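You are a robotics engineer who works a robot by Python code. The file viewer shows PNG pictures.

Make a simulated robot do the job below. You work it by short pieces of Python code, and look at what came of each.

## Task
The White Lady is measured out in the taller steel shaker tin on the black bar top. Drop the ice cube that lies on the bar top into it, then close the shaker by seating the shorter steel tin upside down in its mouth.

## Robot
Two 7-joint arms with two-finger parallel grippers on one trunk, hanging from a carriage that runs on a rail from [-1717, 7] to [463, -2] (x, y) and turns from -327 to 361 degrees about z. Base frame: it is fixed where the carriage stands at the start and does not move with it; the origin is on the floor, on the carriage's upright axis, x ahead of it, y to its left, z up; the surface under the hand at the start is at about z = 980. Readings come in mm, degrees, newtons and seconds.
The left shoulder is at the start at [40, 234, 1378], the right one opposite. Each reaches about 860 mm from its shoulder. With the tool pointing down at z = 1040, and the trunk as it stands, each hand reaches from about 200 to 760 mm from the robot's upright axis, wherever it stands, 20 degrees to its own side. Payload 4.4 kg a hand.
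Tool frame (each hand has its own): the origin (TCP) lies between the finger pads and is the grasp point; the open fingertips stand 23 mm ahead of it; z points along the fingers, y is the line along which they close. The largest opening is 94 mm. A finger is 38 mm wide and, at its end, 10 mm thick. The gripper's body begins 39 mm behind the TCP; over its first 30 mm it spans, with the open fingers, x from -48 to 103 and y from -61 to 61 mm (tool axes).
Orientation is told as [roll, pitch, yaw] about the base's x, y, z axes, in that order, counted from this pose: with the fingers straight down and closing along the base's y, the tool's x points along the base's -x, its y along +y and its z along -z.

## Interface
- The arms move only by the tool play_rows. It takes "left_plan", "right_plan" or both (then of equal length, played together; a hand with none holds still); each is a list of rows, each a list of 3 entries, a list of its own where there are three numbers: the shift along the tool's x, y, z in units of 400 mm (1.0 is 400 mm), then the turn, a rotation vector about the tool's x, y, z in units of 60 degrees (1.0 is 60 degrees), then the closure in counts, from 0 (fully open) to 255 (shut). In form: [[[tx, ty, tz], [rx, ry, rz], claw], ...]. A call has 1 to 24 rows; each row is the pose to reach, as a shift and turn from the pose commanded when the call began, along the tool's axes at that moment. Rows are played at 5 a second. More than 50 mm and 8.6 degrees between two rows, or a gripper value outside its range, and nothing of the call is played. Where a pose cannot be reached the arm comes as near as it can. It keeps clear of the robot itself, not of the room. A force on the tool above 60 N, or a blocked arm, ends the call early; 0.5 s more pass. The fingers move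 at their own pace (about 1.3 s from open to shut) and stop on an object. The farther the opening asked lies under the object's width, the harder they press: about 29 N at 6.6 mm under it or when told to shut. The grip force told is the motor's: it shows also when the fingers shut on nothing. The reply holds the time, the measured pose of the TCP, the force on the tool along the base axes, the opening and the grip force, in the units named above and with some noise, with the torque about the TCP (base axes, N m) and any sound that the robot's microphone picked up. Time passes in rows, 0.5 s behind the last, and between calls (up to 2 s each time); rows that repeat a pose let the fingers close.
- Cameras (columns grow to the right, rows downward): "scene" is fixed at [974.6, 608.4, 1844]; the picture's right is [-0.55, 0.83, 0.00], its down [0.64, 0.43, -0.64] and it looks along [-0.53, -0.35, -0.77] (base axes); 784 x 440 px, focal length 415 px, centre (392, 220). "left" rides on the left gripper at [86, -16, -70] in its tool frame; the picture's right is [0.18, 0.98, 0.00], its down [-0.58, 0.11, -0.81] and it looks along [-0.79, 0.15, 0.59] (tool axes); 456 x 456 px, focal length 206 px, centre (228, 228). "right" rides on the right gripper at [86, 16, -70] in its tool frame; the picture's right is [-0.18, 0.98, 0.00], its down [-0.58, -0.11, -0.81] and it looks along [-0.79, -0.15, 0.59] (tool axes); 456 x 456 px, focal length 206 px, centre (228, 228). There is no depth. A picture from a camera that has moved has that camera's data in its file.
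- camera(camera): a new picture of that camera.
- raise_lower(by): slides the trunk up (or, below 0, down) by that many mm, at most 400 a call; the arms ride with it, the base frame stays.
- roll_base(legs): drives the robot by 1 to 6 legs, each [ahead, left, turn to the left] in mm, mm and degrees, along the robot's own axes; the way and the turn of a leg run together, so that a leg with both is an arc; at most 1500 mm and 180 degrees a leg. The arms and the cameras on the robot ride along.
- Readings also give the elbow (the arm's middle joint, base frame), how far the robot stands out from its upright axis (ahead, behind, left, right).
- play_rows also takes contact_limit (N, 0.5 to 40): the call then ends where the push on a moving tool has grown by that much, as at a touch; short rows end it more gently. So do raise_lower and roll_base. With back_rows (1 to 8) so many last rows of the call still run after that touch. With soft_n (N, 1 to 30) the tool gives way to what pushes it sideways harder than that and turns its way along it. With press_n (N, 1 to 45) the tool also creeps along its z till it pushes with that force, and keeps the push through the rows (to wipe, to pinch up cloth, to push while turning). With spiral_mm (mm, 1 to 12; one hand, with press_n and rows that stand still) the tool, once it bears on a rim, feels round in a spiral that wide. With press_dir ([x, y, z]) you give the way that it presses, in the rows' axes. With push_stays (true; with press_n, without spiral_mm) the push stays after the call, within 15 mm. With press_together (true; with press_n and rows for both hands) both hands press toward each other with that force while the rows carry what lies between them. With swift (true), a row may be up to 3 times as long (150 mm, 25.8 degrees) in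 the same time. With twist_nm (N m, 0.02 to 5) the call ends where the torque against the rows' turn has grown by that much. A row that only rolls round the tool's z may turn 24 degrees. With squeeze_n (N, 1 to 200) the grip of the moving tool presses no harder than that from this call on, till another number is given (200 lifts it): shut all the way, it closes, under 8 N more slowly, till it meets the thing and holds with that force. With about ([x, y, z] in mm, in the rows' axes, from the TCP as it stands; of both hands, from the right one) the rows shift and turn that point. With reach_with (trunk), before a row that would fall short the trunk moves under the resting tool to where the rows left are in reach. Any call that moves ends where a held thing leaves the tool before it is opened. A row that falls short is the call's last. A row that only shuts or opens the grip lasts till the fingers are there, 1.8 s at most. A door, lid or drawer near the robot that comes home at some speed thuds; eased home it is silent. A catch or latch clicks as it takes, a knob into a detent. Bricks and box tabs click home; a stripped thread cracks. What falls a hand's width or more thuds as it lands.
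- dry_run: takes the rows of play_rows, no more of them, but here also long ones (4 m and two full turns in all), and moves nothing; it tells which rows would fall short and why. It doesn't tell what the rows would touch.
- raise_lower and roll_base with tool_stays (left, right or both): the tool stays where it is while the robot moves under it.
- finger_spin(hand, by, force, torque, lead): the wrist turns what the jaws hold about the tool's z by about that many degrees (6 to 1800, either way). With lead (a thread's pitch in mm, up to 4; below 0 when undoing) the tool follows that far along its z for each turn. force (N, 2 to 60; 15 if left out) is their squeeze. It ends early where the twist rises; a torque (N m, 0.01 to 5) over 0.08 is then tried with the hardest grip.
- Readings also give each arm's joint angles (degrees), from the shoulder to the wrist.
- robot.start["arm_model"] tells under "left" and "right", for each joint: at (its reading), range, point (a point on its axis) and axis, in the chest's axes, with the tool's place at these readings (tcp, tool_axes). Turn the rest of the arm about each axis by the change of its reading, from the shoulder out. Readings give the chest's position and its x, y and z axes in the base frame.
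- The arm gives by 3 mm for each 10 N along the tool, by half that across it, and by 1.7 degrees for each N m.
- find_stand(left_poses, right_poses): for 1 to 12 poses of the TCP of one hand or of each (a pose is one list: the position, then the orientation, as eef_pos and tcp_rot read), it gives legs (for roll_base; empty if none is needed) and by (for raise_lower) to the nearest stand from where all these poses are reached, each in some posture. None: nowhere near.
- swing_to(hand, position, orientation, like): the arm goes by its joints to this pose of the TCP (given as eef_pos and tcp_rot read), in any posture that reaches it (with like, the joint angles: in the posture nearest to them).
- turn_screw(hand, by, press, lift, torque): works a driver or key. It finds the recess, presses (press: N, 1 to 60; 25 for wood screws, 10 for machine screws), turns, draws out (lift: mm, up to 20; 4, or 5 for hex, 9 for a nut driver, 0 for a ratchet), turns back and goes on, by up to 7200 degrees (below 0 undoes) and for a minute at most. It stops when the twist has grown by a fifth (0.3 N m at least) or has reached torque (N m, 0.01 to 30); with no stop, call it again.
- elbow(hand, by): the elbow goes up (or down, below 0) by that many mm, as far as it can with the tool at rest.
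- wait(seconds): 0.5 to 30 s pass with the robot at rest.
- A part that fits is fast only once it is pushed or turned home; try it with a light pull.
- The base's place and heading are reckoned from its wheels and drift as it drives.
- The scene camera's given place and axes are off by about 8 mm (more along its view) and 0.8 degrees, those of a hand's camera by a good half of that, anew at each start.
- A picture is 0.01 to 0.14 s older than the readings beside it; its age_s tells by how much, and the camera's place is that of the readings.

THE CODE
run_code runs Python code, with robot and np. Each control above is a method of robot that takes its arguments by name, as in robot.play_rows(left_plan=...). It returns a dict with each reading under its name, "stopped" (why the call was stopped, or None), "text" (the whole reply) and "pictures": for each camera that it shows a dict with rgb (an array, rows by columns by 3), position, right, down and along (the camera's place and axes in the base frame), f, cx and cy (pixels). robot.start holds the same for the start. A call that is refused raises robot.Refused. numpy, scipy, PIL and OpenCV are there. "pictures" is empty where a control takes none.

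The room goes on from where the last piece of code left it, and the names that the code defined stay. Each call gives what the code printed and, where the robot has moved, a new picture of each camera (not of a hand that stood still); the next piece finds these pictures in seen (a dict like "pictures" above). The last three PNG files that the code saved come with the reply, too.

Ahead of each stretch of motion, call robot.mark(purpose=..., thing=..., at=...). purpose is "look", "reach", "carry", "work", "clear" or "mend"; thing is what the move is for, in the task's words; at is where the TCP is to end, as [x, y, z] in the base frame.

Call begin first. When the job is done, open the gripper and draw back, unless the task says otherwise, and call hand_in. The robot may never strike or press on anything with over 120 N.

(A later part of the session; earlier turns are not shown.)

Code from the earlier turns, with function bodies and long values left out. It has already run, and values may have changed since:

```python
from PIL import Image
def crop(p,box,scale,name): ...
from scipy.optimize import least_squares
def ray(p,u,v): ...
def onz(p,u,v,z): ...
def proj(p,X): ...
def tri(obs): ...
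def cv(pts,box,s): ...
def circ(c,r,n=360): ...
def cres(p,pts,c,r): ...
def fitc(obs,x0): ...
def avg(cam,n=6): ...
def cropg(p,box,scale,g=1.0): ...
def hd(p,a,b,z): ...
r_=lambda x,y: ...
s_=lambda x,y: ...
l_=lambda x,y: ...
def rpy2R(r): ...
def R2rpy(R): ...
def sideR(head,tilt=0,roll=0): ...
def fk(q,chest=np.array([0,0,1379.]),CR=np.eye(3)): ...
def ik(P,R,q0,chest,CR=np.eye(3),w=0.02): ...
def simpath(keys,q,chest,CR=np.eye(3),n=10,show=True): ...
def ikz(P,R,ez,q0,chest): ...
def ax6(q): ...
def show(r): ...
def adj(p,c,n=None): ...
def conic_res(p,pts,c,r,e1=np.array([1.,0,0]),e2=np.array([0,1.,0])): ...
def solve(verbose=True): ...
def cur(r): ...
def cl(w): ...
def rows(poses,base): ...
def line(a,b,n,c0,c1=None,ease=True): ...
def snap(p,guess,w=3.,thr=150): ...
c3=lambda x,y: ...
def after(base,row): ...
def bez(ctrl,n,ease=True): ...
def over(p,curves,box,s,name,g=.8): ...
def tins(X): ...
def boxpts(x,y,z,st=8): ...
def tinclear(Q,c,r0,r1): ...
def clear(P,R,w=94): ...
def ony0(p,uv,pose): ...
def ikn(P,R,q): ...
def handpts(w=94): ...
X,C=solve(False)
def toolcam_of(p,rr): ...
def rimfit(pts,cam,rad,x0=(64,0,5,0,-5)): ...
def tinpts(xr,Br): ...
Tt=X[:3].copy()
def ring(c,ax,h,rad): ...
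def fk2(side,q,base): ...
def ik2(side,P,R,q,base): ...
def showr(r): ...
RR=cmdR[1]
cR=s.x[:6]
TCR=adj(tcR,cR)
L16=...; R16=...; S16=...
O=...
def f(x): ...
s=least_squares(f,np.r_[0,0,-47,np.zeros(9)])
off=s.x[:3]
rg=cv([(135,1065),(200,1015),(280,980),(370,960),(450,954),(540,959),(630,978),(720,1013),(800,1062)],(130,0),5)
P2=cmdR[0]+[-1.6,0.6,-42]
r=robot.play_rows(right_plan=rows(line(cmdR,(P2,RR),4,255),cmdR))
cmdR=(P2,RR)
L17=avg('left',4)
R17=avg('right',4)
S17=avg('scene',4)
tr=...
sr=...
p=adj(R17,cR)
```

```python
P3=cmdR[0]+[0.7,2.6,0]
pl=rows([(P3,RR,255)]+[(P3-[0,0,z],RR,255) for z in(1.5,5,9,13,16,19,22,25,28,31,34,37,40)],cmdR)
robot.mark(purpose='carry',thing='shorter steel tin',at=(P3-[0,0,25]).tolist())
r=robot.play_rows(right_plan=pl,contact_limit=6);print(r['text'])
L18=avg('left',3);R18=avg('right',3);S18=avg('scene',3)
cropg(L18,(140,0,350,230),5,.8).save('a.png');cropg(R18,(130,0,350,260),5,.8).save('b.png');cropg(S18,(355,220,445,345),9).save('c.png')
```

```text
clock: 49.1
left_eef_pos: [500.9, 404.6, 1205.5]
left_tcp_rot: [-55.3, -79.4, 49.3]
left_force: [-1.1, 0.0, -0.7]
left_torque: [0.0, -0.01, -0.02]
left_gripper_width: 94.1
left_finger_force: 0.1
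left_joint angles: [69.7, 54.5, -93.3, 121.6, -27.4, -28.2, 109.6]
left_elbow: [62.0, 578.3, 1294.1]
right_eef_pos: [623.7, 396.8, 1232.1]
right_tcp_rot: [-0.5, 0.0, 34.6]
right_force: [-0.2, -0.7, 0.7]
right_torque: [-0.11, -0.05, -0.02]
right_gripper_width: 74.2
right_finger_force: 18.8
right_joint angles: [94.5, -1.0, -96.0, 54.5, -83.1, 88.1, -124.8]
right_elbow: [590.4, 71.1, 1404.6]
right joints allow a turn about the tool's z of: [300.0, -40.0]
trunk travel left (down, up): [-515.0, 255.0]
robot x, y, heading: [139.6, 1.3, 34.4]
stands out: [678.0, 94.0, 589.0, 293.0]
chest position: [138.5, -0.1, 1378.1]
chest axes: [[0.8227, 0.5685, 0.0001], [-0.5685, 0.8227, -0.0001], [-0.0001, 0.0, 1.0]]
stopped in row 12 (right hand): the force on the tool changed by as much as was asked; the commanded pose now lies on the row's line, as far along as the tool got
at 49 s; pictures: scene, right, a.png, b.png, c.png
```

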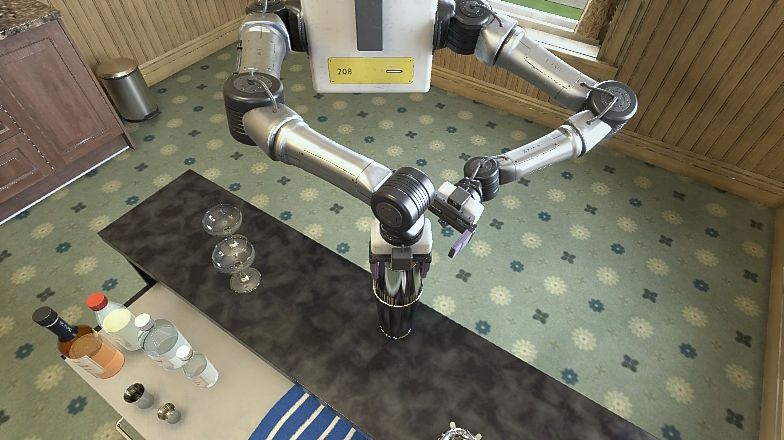

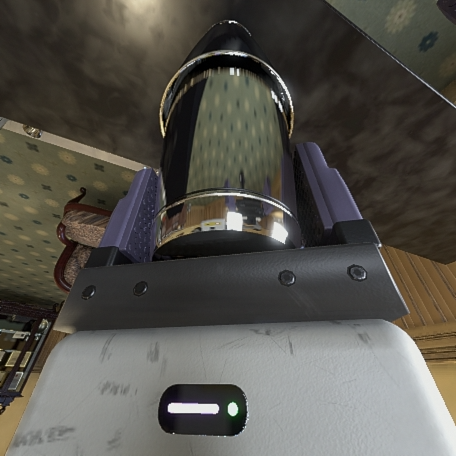

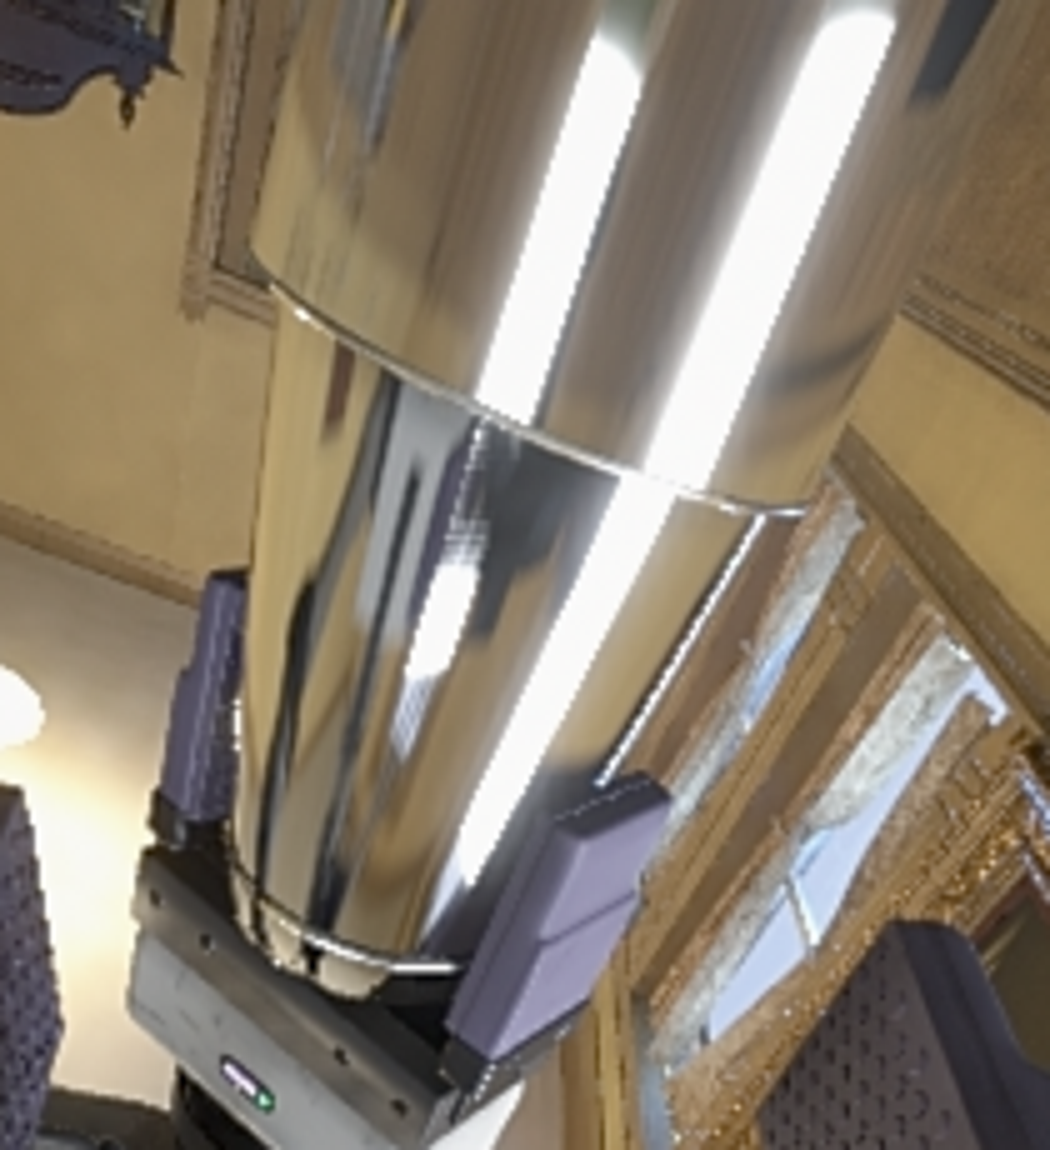

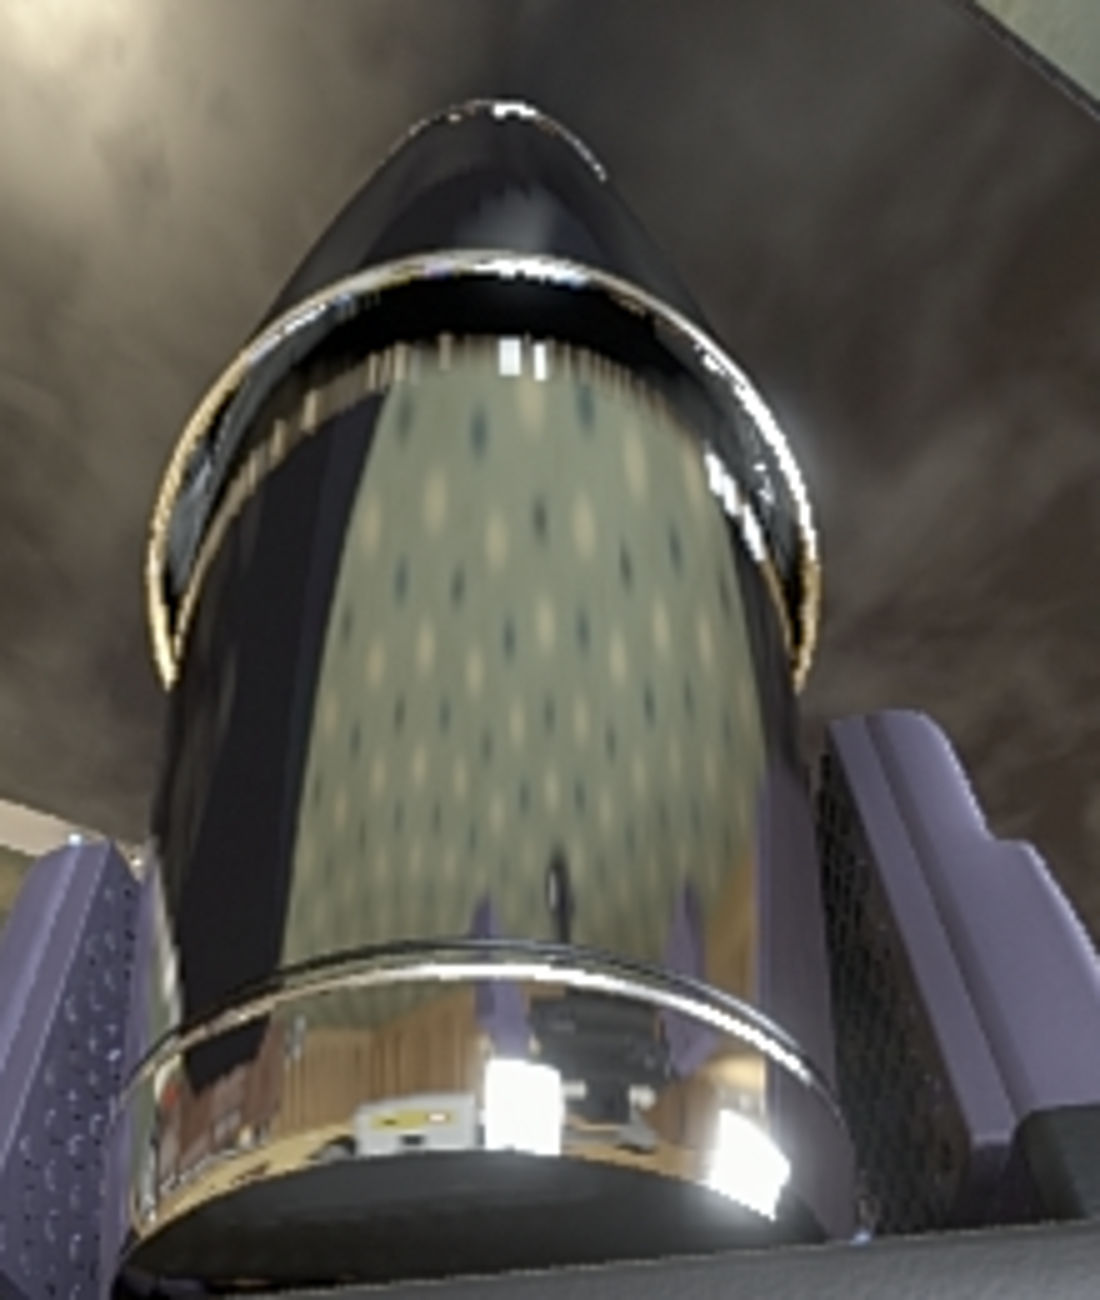

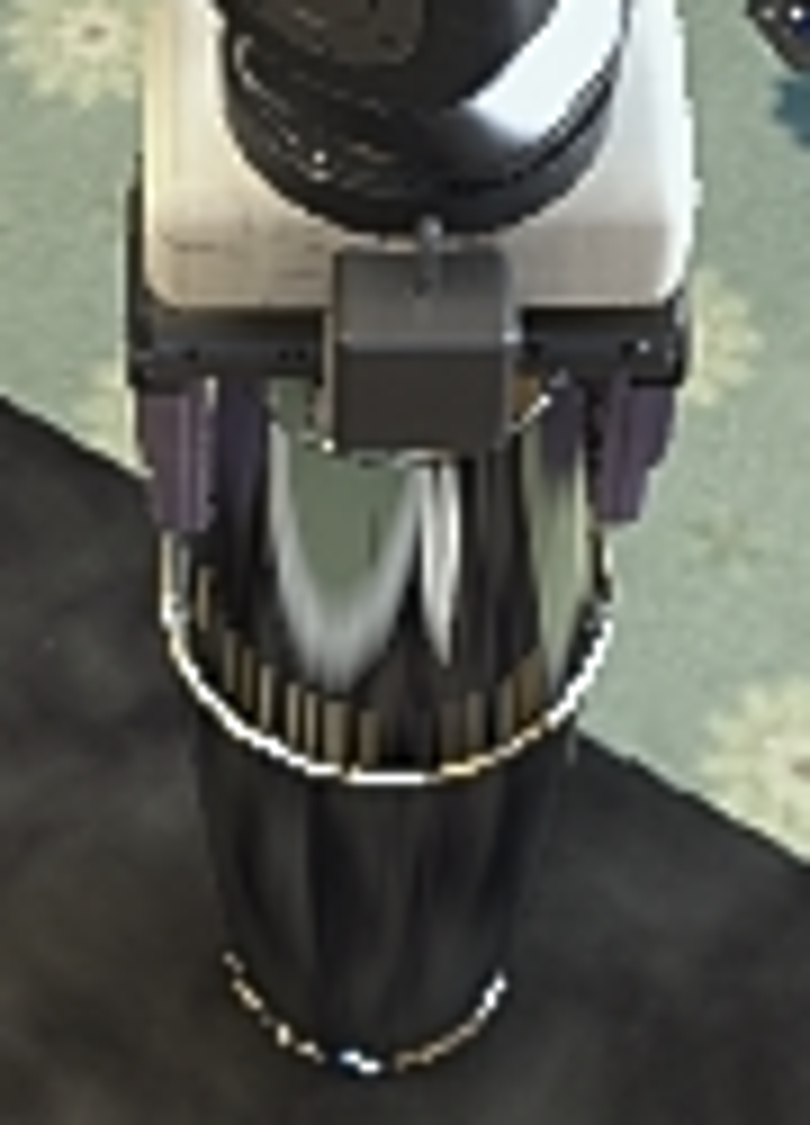

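```python
robot.mark(purpose='work',thing='shorter steel tin',at=[623.5,396.5,1229])
r=robot.play_rows(right_plan=[[[0,0,0],[0,0,0],255]]*6,press_n=25);showr(r);print(r['text'].split('chest axes')[1])
R19=avg('right',3);L19=avg('left',3);print(R19['position']-R18['position'])
```

```text
stopped None
  clock 50.8
  right_eef_pos [624.2, 396.6, 1226.9]
  right_tcp_rot [-0.2, -0.3, 34.8]
  right_force [0.0, -4.4, 21.5]
  right_torque [-0.16, 0.04, -0.05]
  right_gripper_width 75.3
  right_finger_force 17.0
  right_joint angles [93.9, -0.7, -96.1, 55.0, -83.5, 87.2, -124.8]
  right_elbow [591.4, 70.4, 1398.4]
: [[0.8227, 0.5685, 0.0011], [-0.5685, 0.8227, -0.0002], [-0.0011, -0.0005, 1.0]]
heard: snap
[ 2.2 -0.9 -5.6]
at 51 s; pictures: scene, right
```

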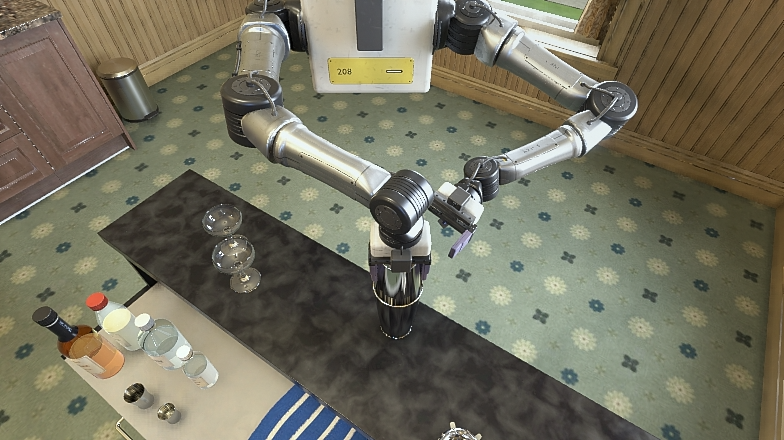

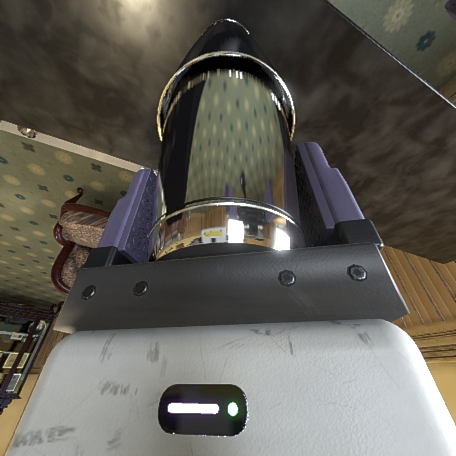

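```python
r=robot.wait(seconds=0.5);showr(r);r20=r
R20=avg('right',3);L20=avg('left',3);S20=avg('scene',3)
```

```text
stopped None
  clock 51.3
  right_eef_pos [624.1, 396.8, 1226.9]
  right_tcp_rot [-0.2, -0.3, 34.8]
  right_force [-0.4, -2.5, 21.4]
  right_torque [-0.19, 0.08, 0.01]
  right_gripper_width 75.3
  right_finger_force 16.2
  right_joint angles [93.9, -0.7, -96.1, 55.0, -83.5, 87.2, -124.8]
  right_elbow [591.4, 70.4, 1398.4]
at 51 s; pictures: scene
```

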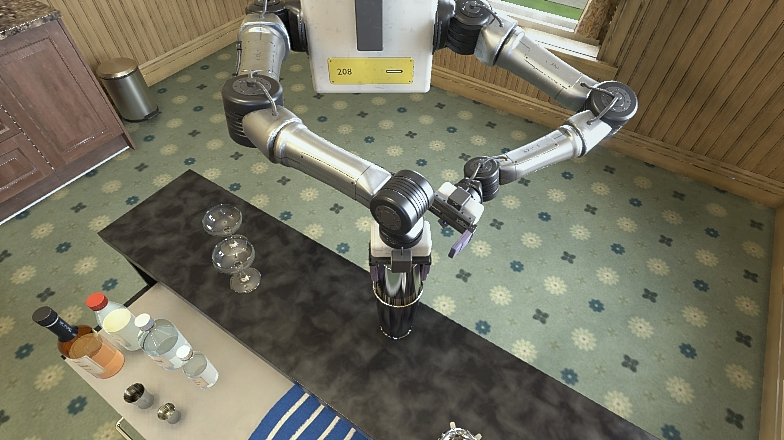

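```python
robot.mark(purpose='work',thing='shorter steel tin',at=[624,396.5,1230])
r=robot.play_rows(right_plan=[[[0,0,-z/400],[0,0,0],255] for z in(4,7.5,10.5,10.5,10.5)]);showr(r);print(r['text'].split('chest axes')[1])
R21=avg('right',3);L21=avg('left',3);print(R21['position']-R20['position'])
W=Image.new('RGB',(1440,1120))
for i,(a,b) in enumerate(((L20,R20),(L21,R21))):
    W.paste(cropg(a,(150,10,330,150),4),(720*i,0));W.paste(cropg(b,(140,10,320,150),4),(720*i,560))
W.save('a.png')
```

```text
stopped None
  clock 52.3
  right_eef_pos [624.3, 395.8, 1226.3]
  right_tcp_rot [-0.1, 0.0, 34.8]
  right_force [0.6, 0.4, 1.4]
  right_torque [0.0, -0.01, 0.03]
  right_gripper_width 75.3
  right_finger_force 17.2
  right_joint angles [93.9, -0.7, -96.0, 54.9, -83.3, 87.4, -124.9]
  right_elbow [591.4, 70.4, 1398.4]
: [[0.8226, 0.5686, 0.0002], [-0.5686, 0.8226, -0.0001], [-0.0002, -0.0001, 1.0]]
[-1.9 -0.8  0.8]
at 52 s; pictures: scene, a.png
```

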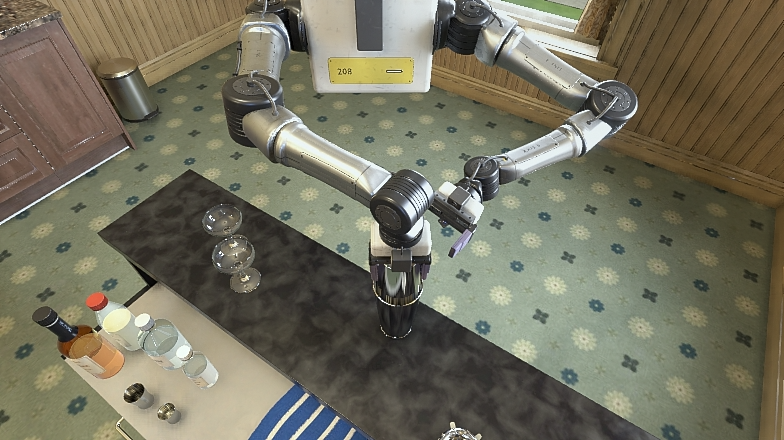

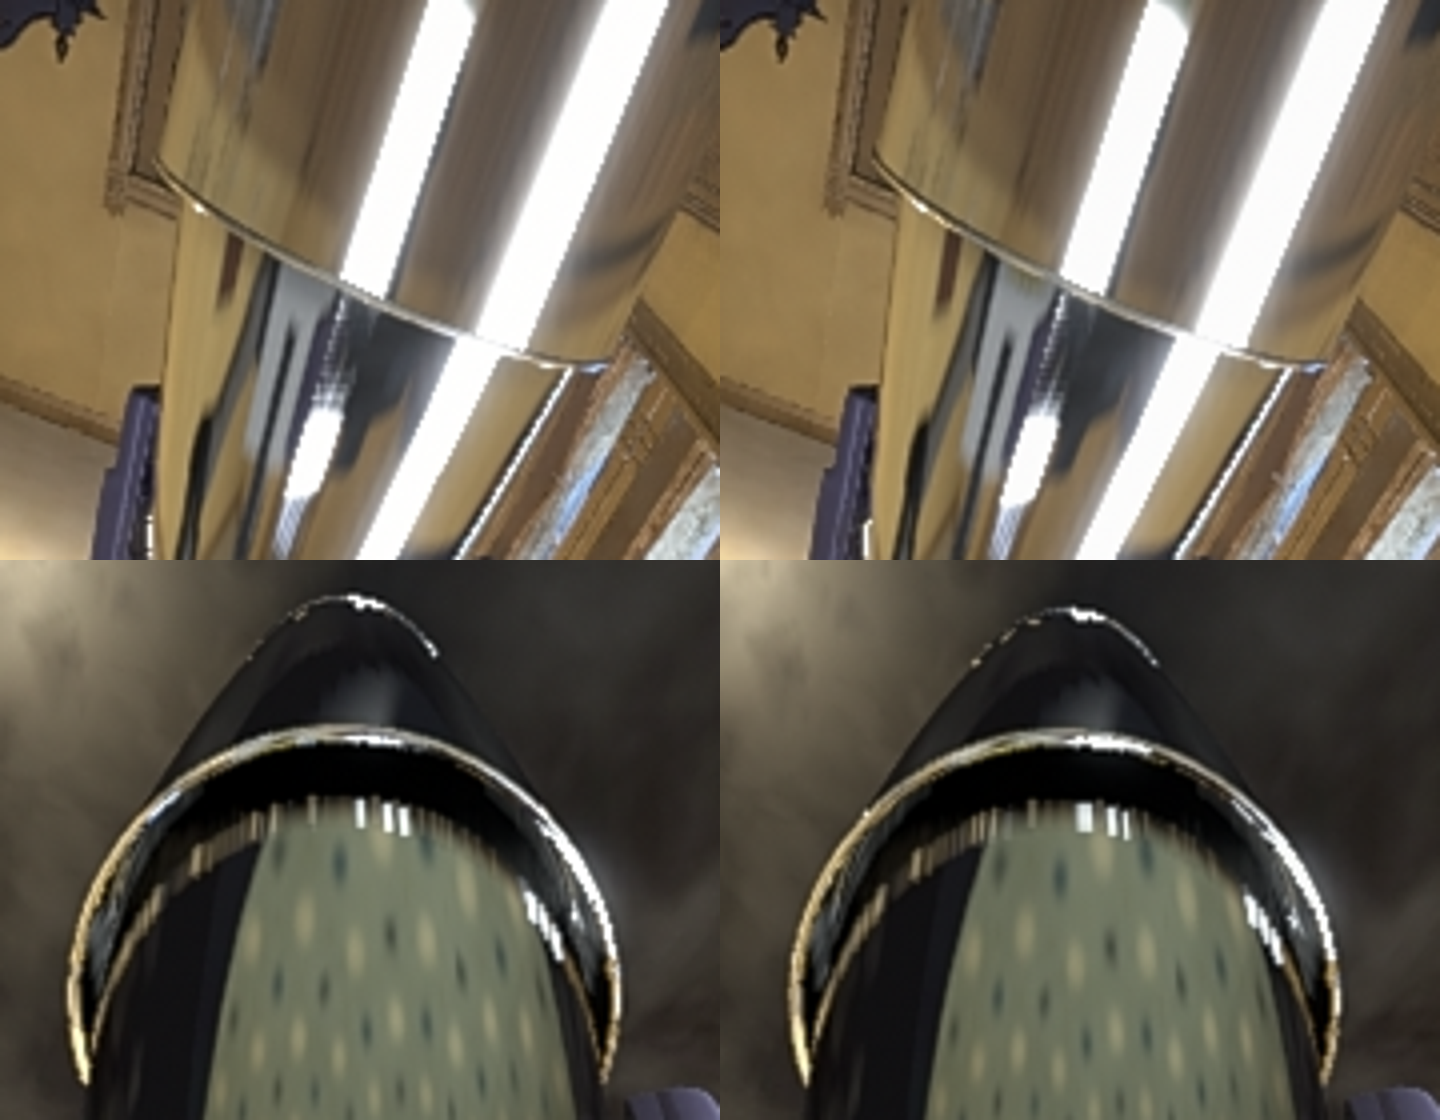

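```python
robot.mark(purpose='work',thing='shorter steel tin',at=[624,396,1229])
r=robot.play_rows(right_plan=[[[0,0,-z/400],[0,0,0],255] for z in(2.5,4.5,4.5,4.5)]);showr(r);print(r['text'].split('chest axes')[1])
R22=avg('right',3);L22=avg('left',3);print(R22['position']-R21['position'])
W=Image.new('RGB',(1440,1120))
for i,(a,b) in enumerate(((L21,R21),(L22,R22))):
    W.paste(cropg(a,(150,10,330,150),4),(720*i,0));W.paste(cropg(b,(140,10,320,150),4),(720*i,560))
W.save('a.png')
```

```text
stopped None
  clock 53.2
  right_eef_pos [623.2, 395.4, 1229.3]
  right_tcp_rot [0.0, 0.1, 34.8]
  right_force [0.1, -0.7, 0.0]
  right_torque [0.01, -0.02, -0.02]
  right_gripper_width 75.3
  right_finger_force 17.0
  right_joint angles [94.1, -0.7, -95.8, 54.7, -83.2, 87.6, -125.0]
  right_elbow [589.6, 69.9, 1403.2]
: [[0.8227, 0.5685, -0.0003], [-0.5685, 0.8227, 0.0], [0.0002, 0.0002, 1.0]]
[ 0.1 -0.5  1.2]
at 53 s; pictures: scene, a.png
```

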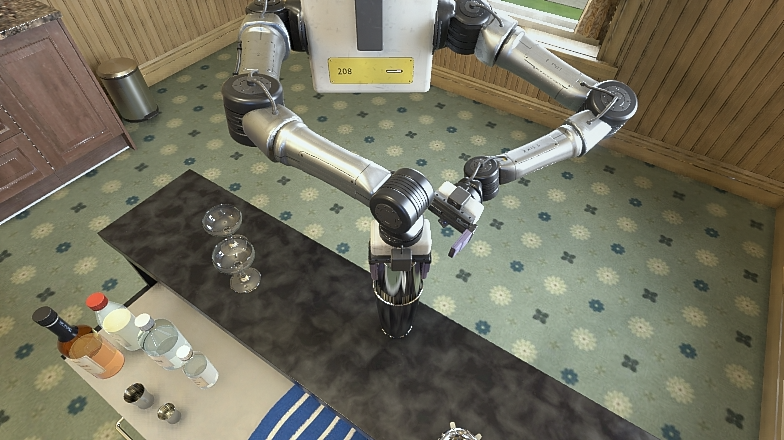

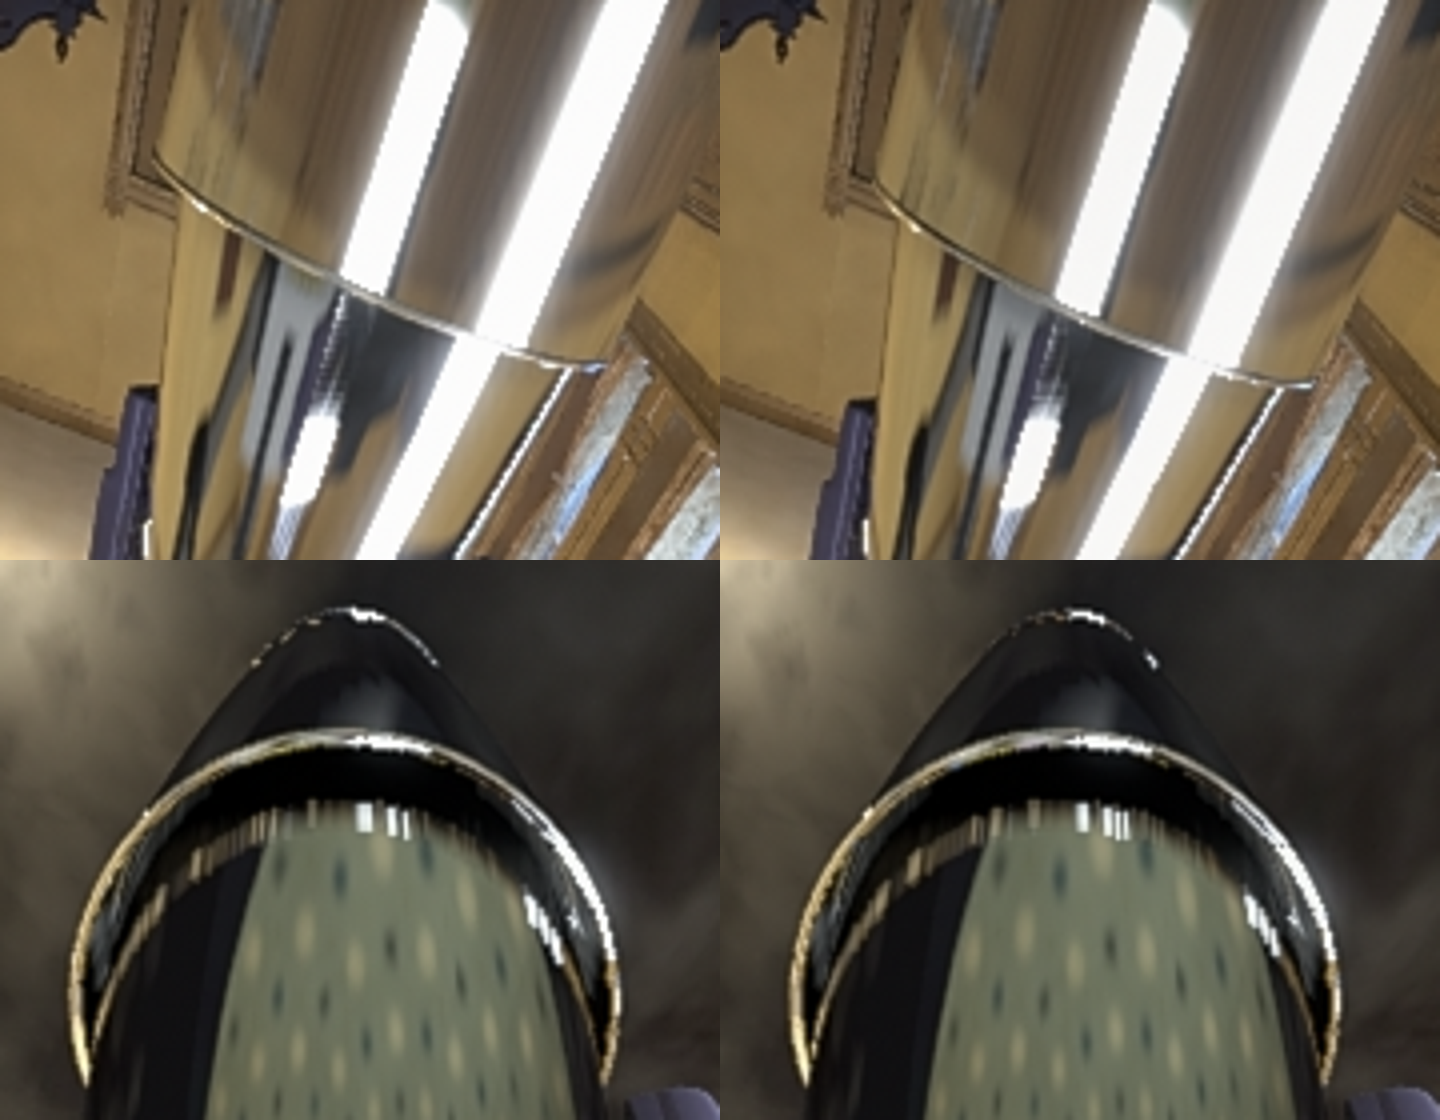

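```python
robot.mark(purpose='carry',thing='shaker',at=[623.5,395.5,1226])
r=robot.play_rows(right_plan=[[[0,0,z/400],[0,0,0],255] for z in(3,5.5)]);showr(r)
if r['stopped'] is None:
    robot.mark(purpose='clear',thing='shaker',at=[599,378,1365])
    r=robot.play_rows(right_plan=[[[x/400,0,-z/400],[0,0,0],0] for x,z in((0,0),(0,12),(0,38),(0,70),(4,100),(14,125),(30,140))]);showr(r);print(r['text'].split('chest axes')[1])
S23=avg('scene',3);L23=avg('left',3)
c=np.array([X[0],X[1],X[2]-24]);over(adj(S23,X[13:19]),tins(X)[:2]+[circ(c+[0,0,116],32.8,40)],(335,200,475,350),7,'a.png')
cropg(L23,(0,0,456,300),3).save('b.png')
```

```text
stopped None
  clock 54.0
  right_eef_pos [622.5, 397.2, 1227.9]
  right_tcp_rot [0.0, 0.0, 34.8]
  right_force [0.8, -1.3, 4.1]
  right_torque [0.0, 0.09, -0.04]
  right_gripper_width 75.3
  right_finger_force 16.6
  right_joint angles [93.9, -0.8, -95.9, 54.7, -83.4, 87.4, -125.0]
  right_elbow [593.2, 70.5, 1400.5]
stopped None
  clock 57.1
  right_eef_pos [596.6, 380.0, 1363.0]
  right_tcp_rot [0.0, 0.0, 34.8]
  right_force [0.5, 0.4, -0.4]
  right_torque [0.03, -0.01, 0.0]
  right_gripper_width 94.2
  right_finger_force 0.0
  right_joint angles [104.8, 0.8, -90.0, 59.0, -77.3, 97.8, -121.1]
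  right_elbow [589.7, 58.0, 1473.1]
: [[0.8227, 0.5685, 0.0], [-0.5685, 0.8227, 0.0], [0.0, 0.0, 1.0]]
at 57 s; pictures: scene, right, a.png, b.png
```

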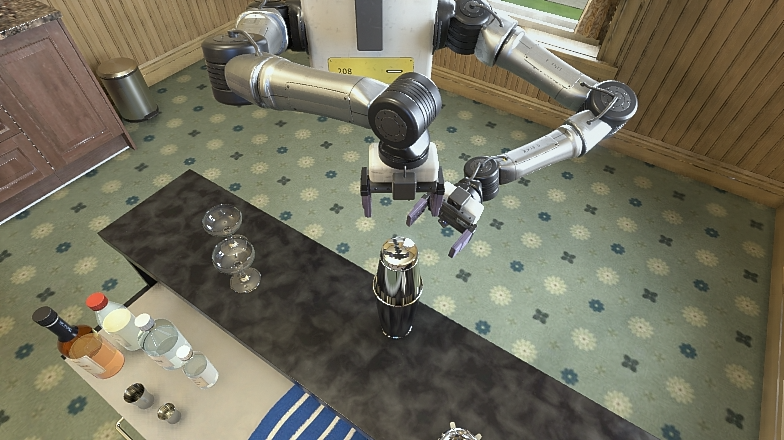

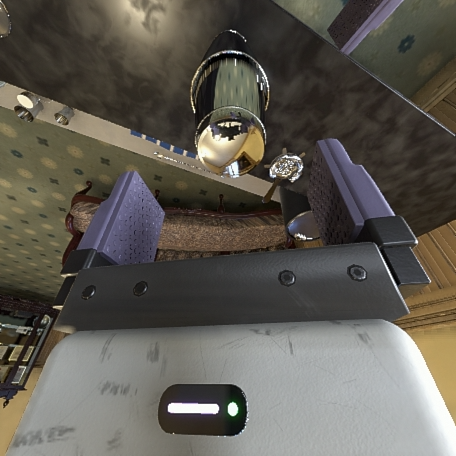

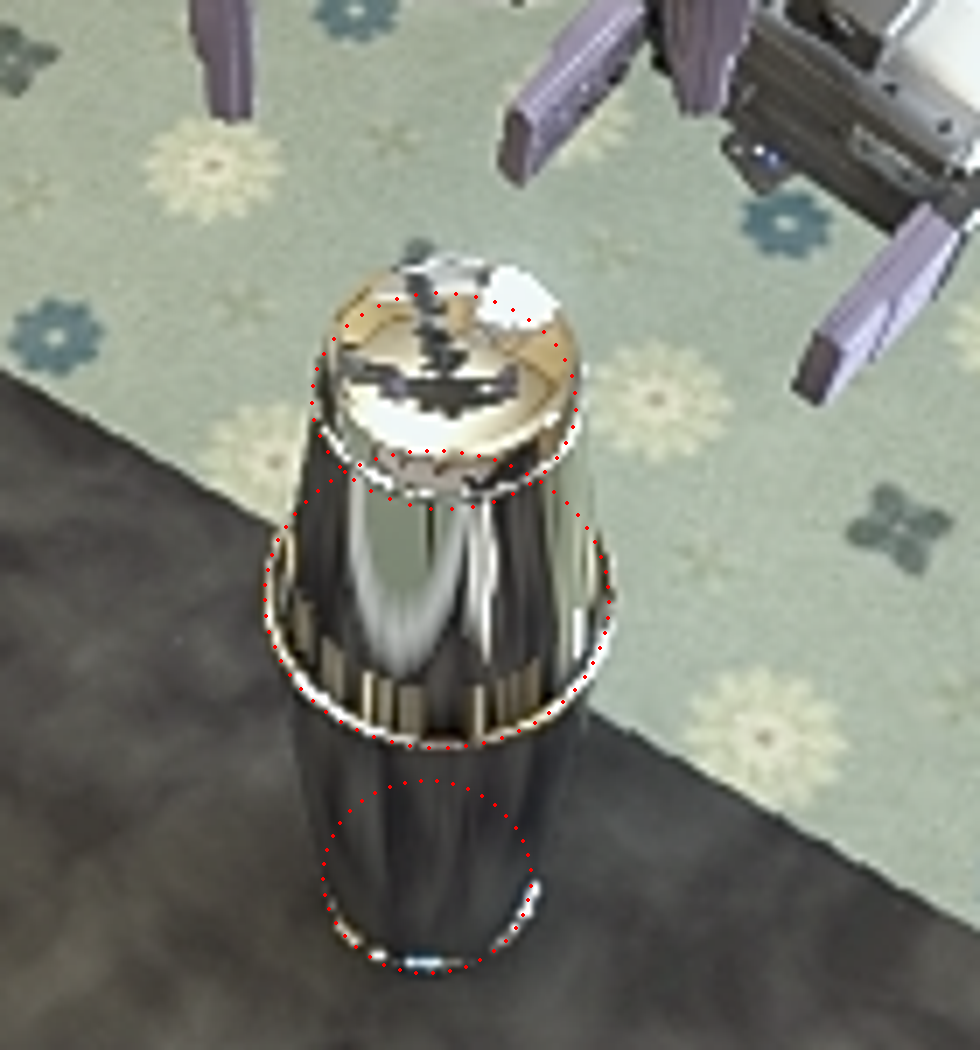

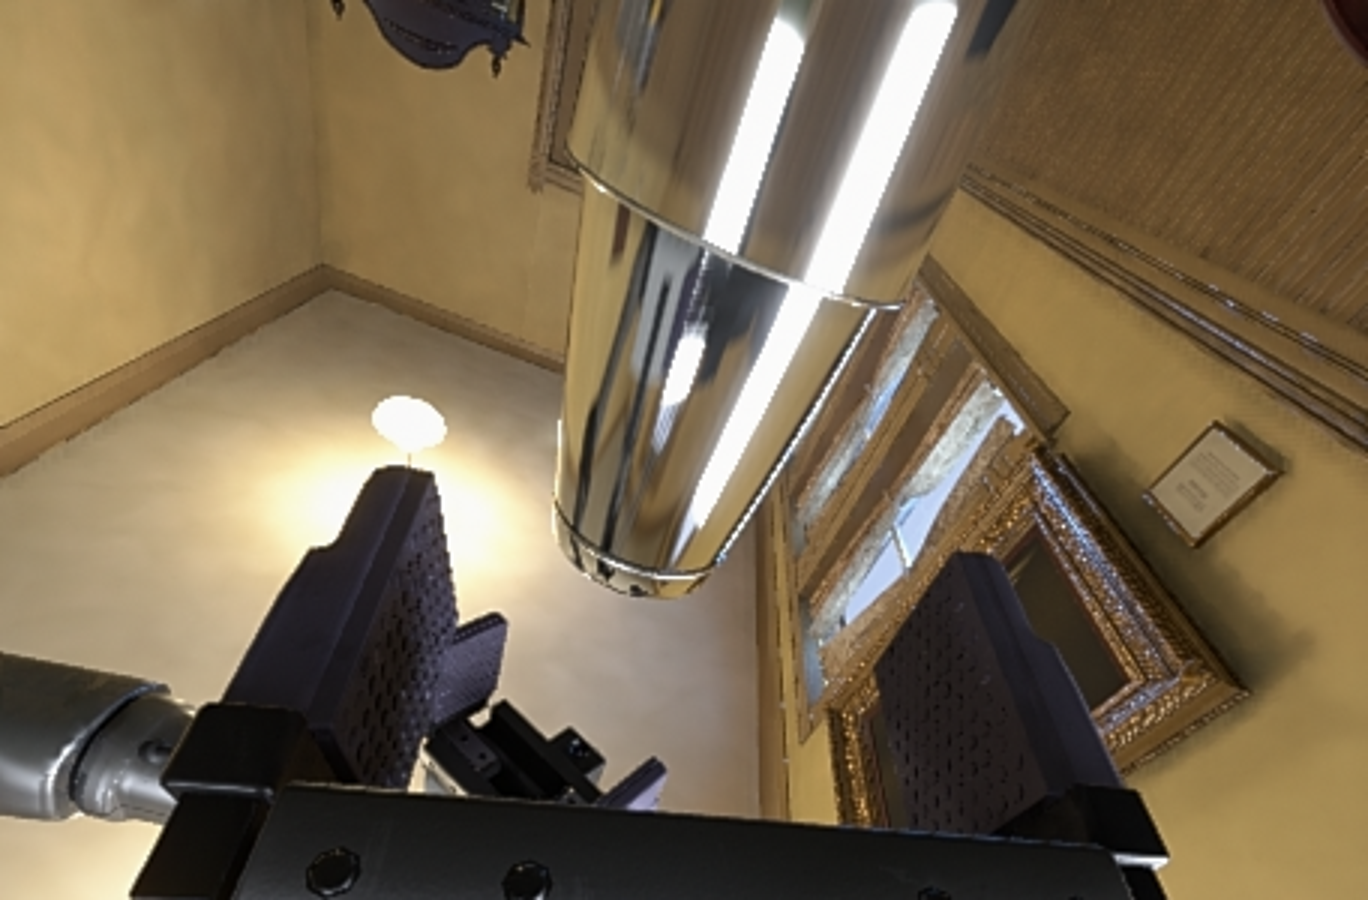

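Request:
hand_in()

```text
Handed in.
```

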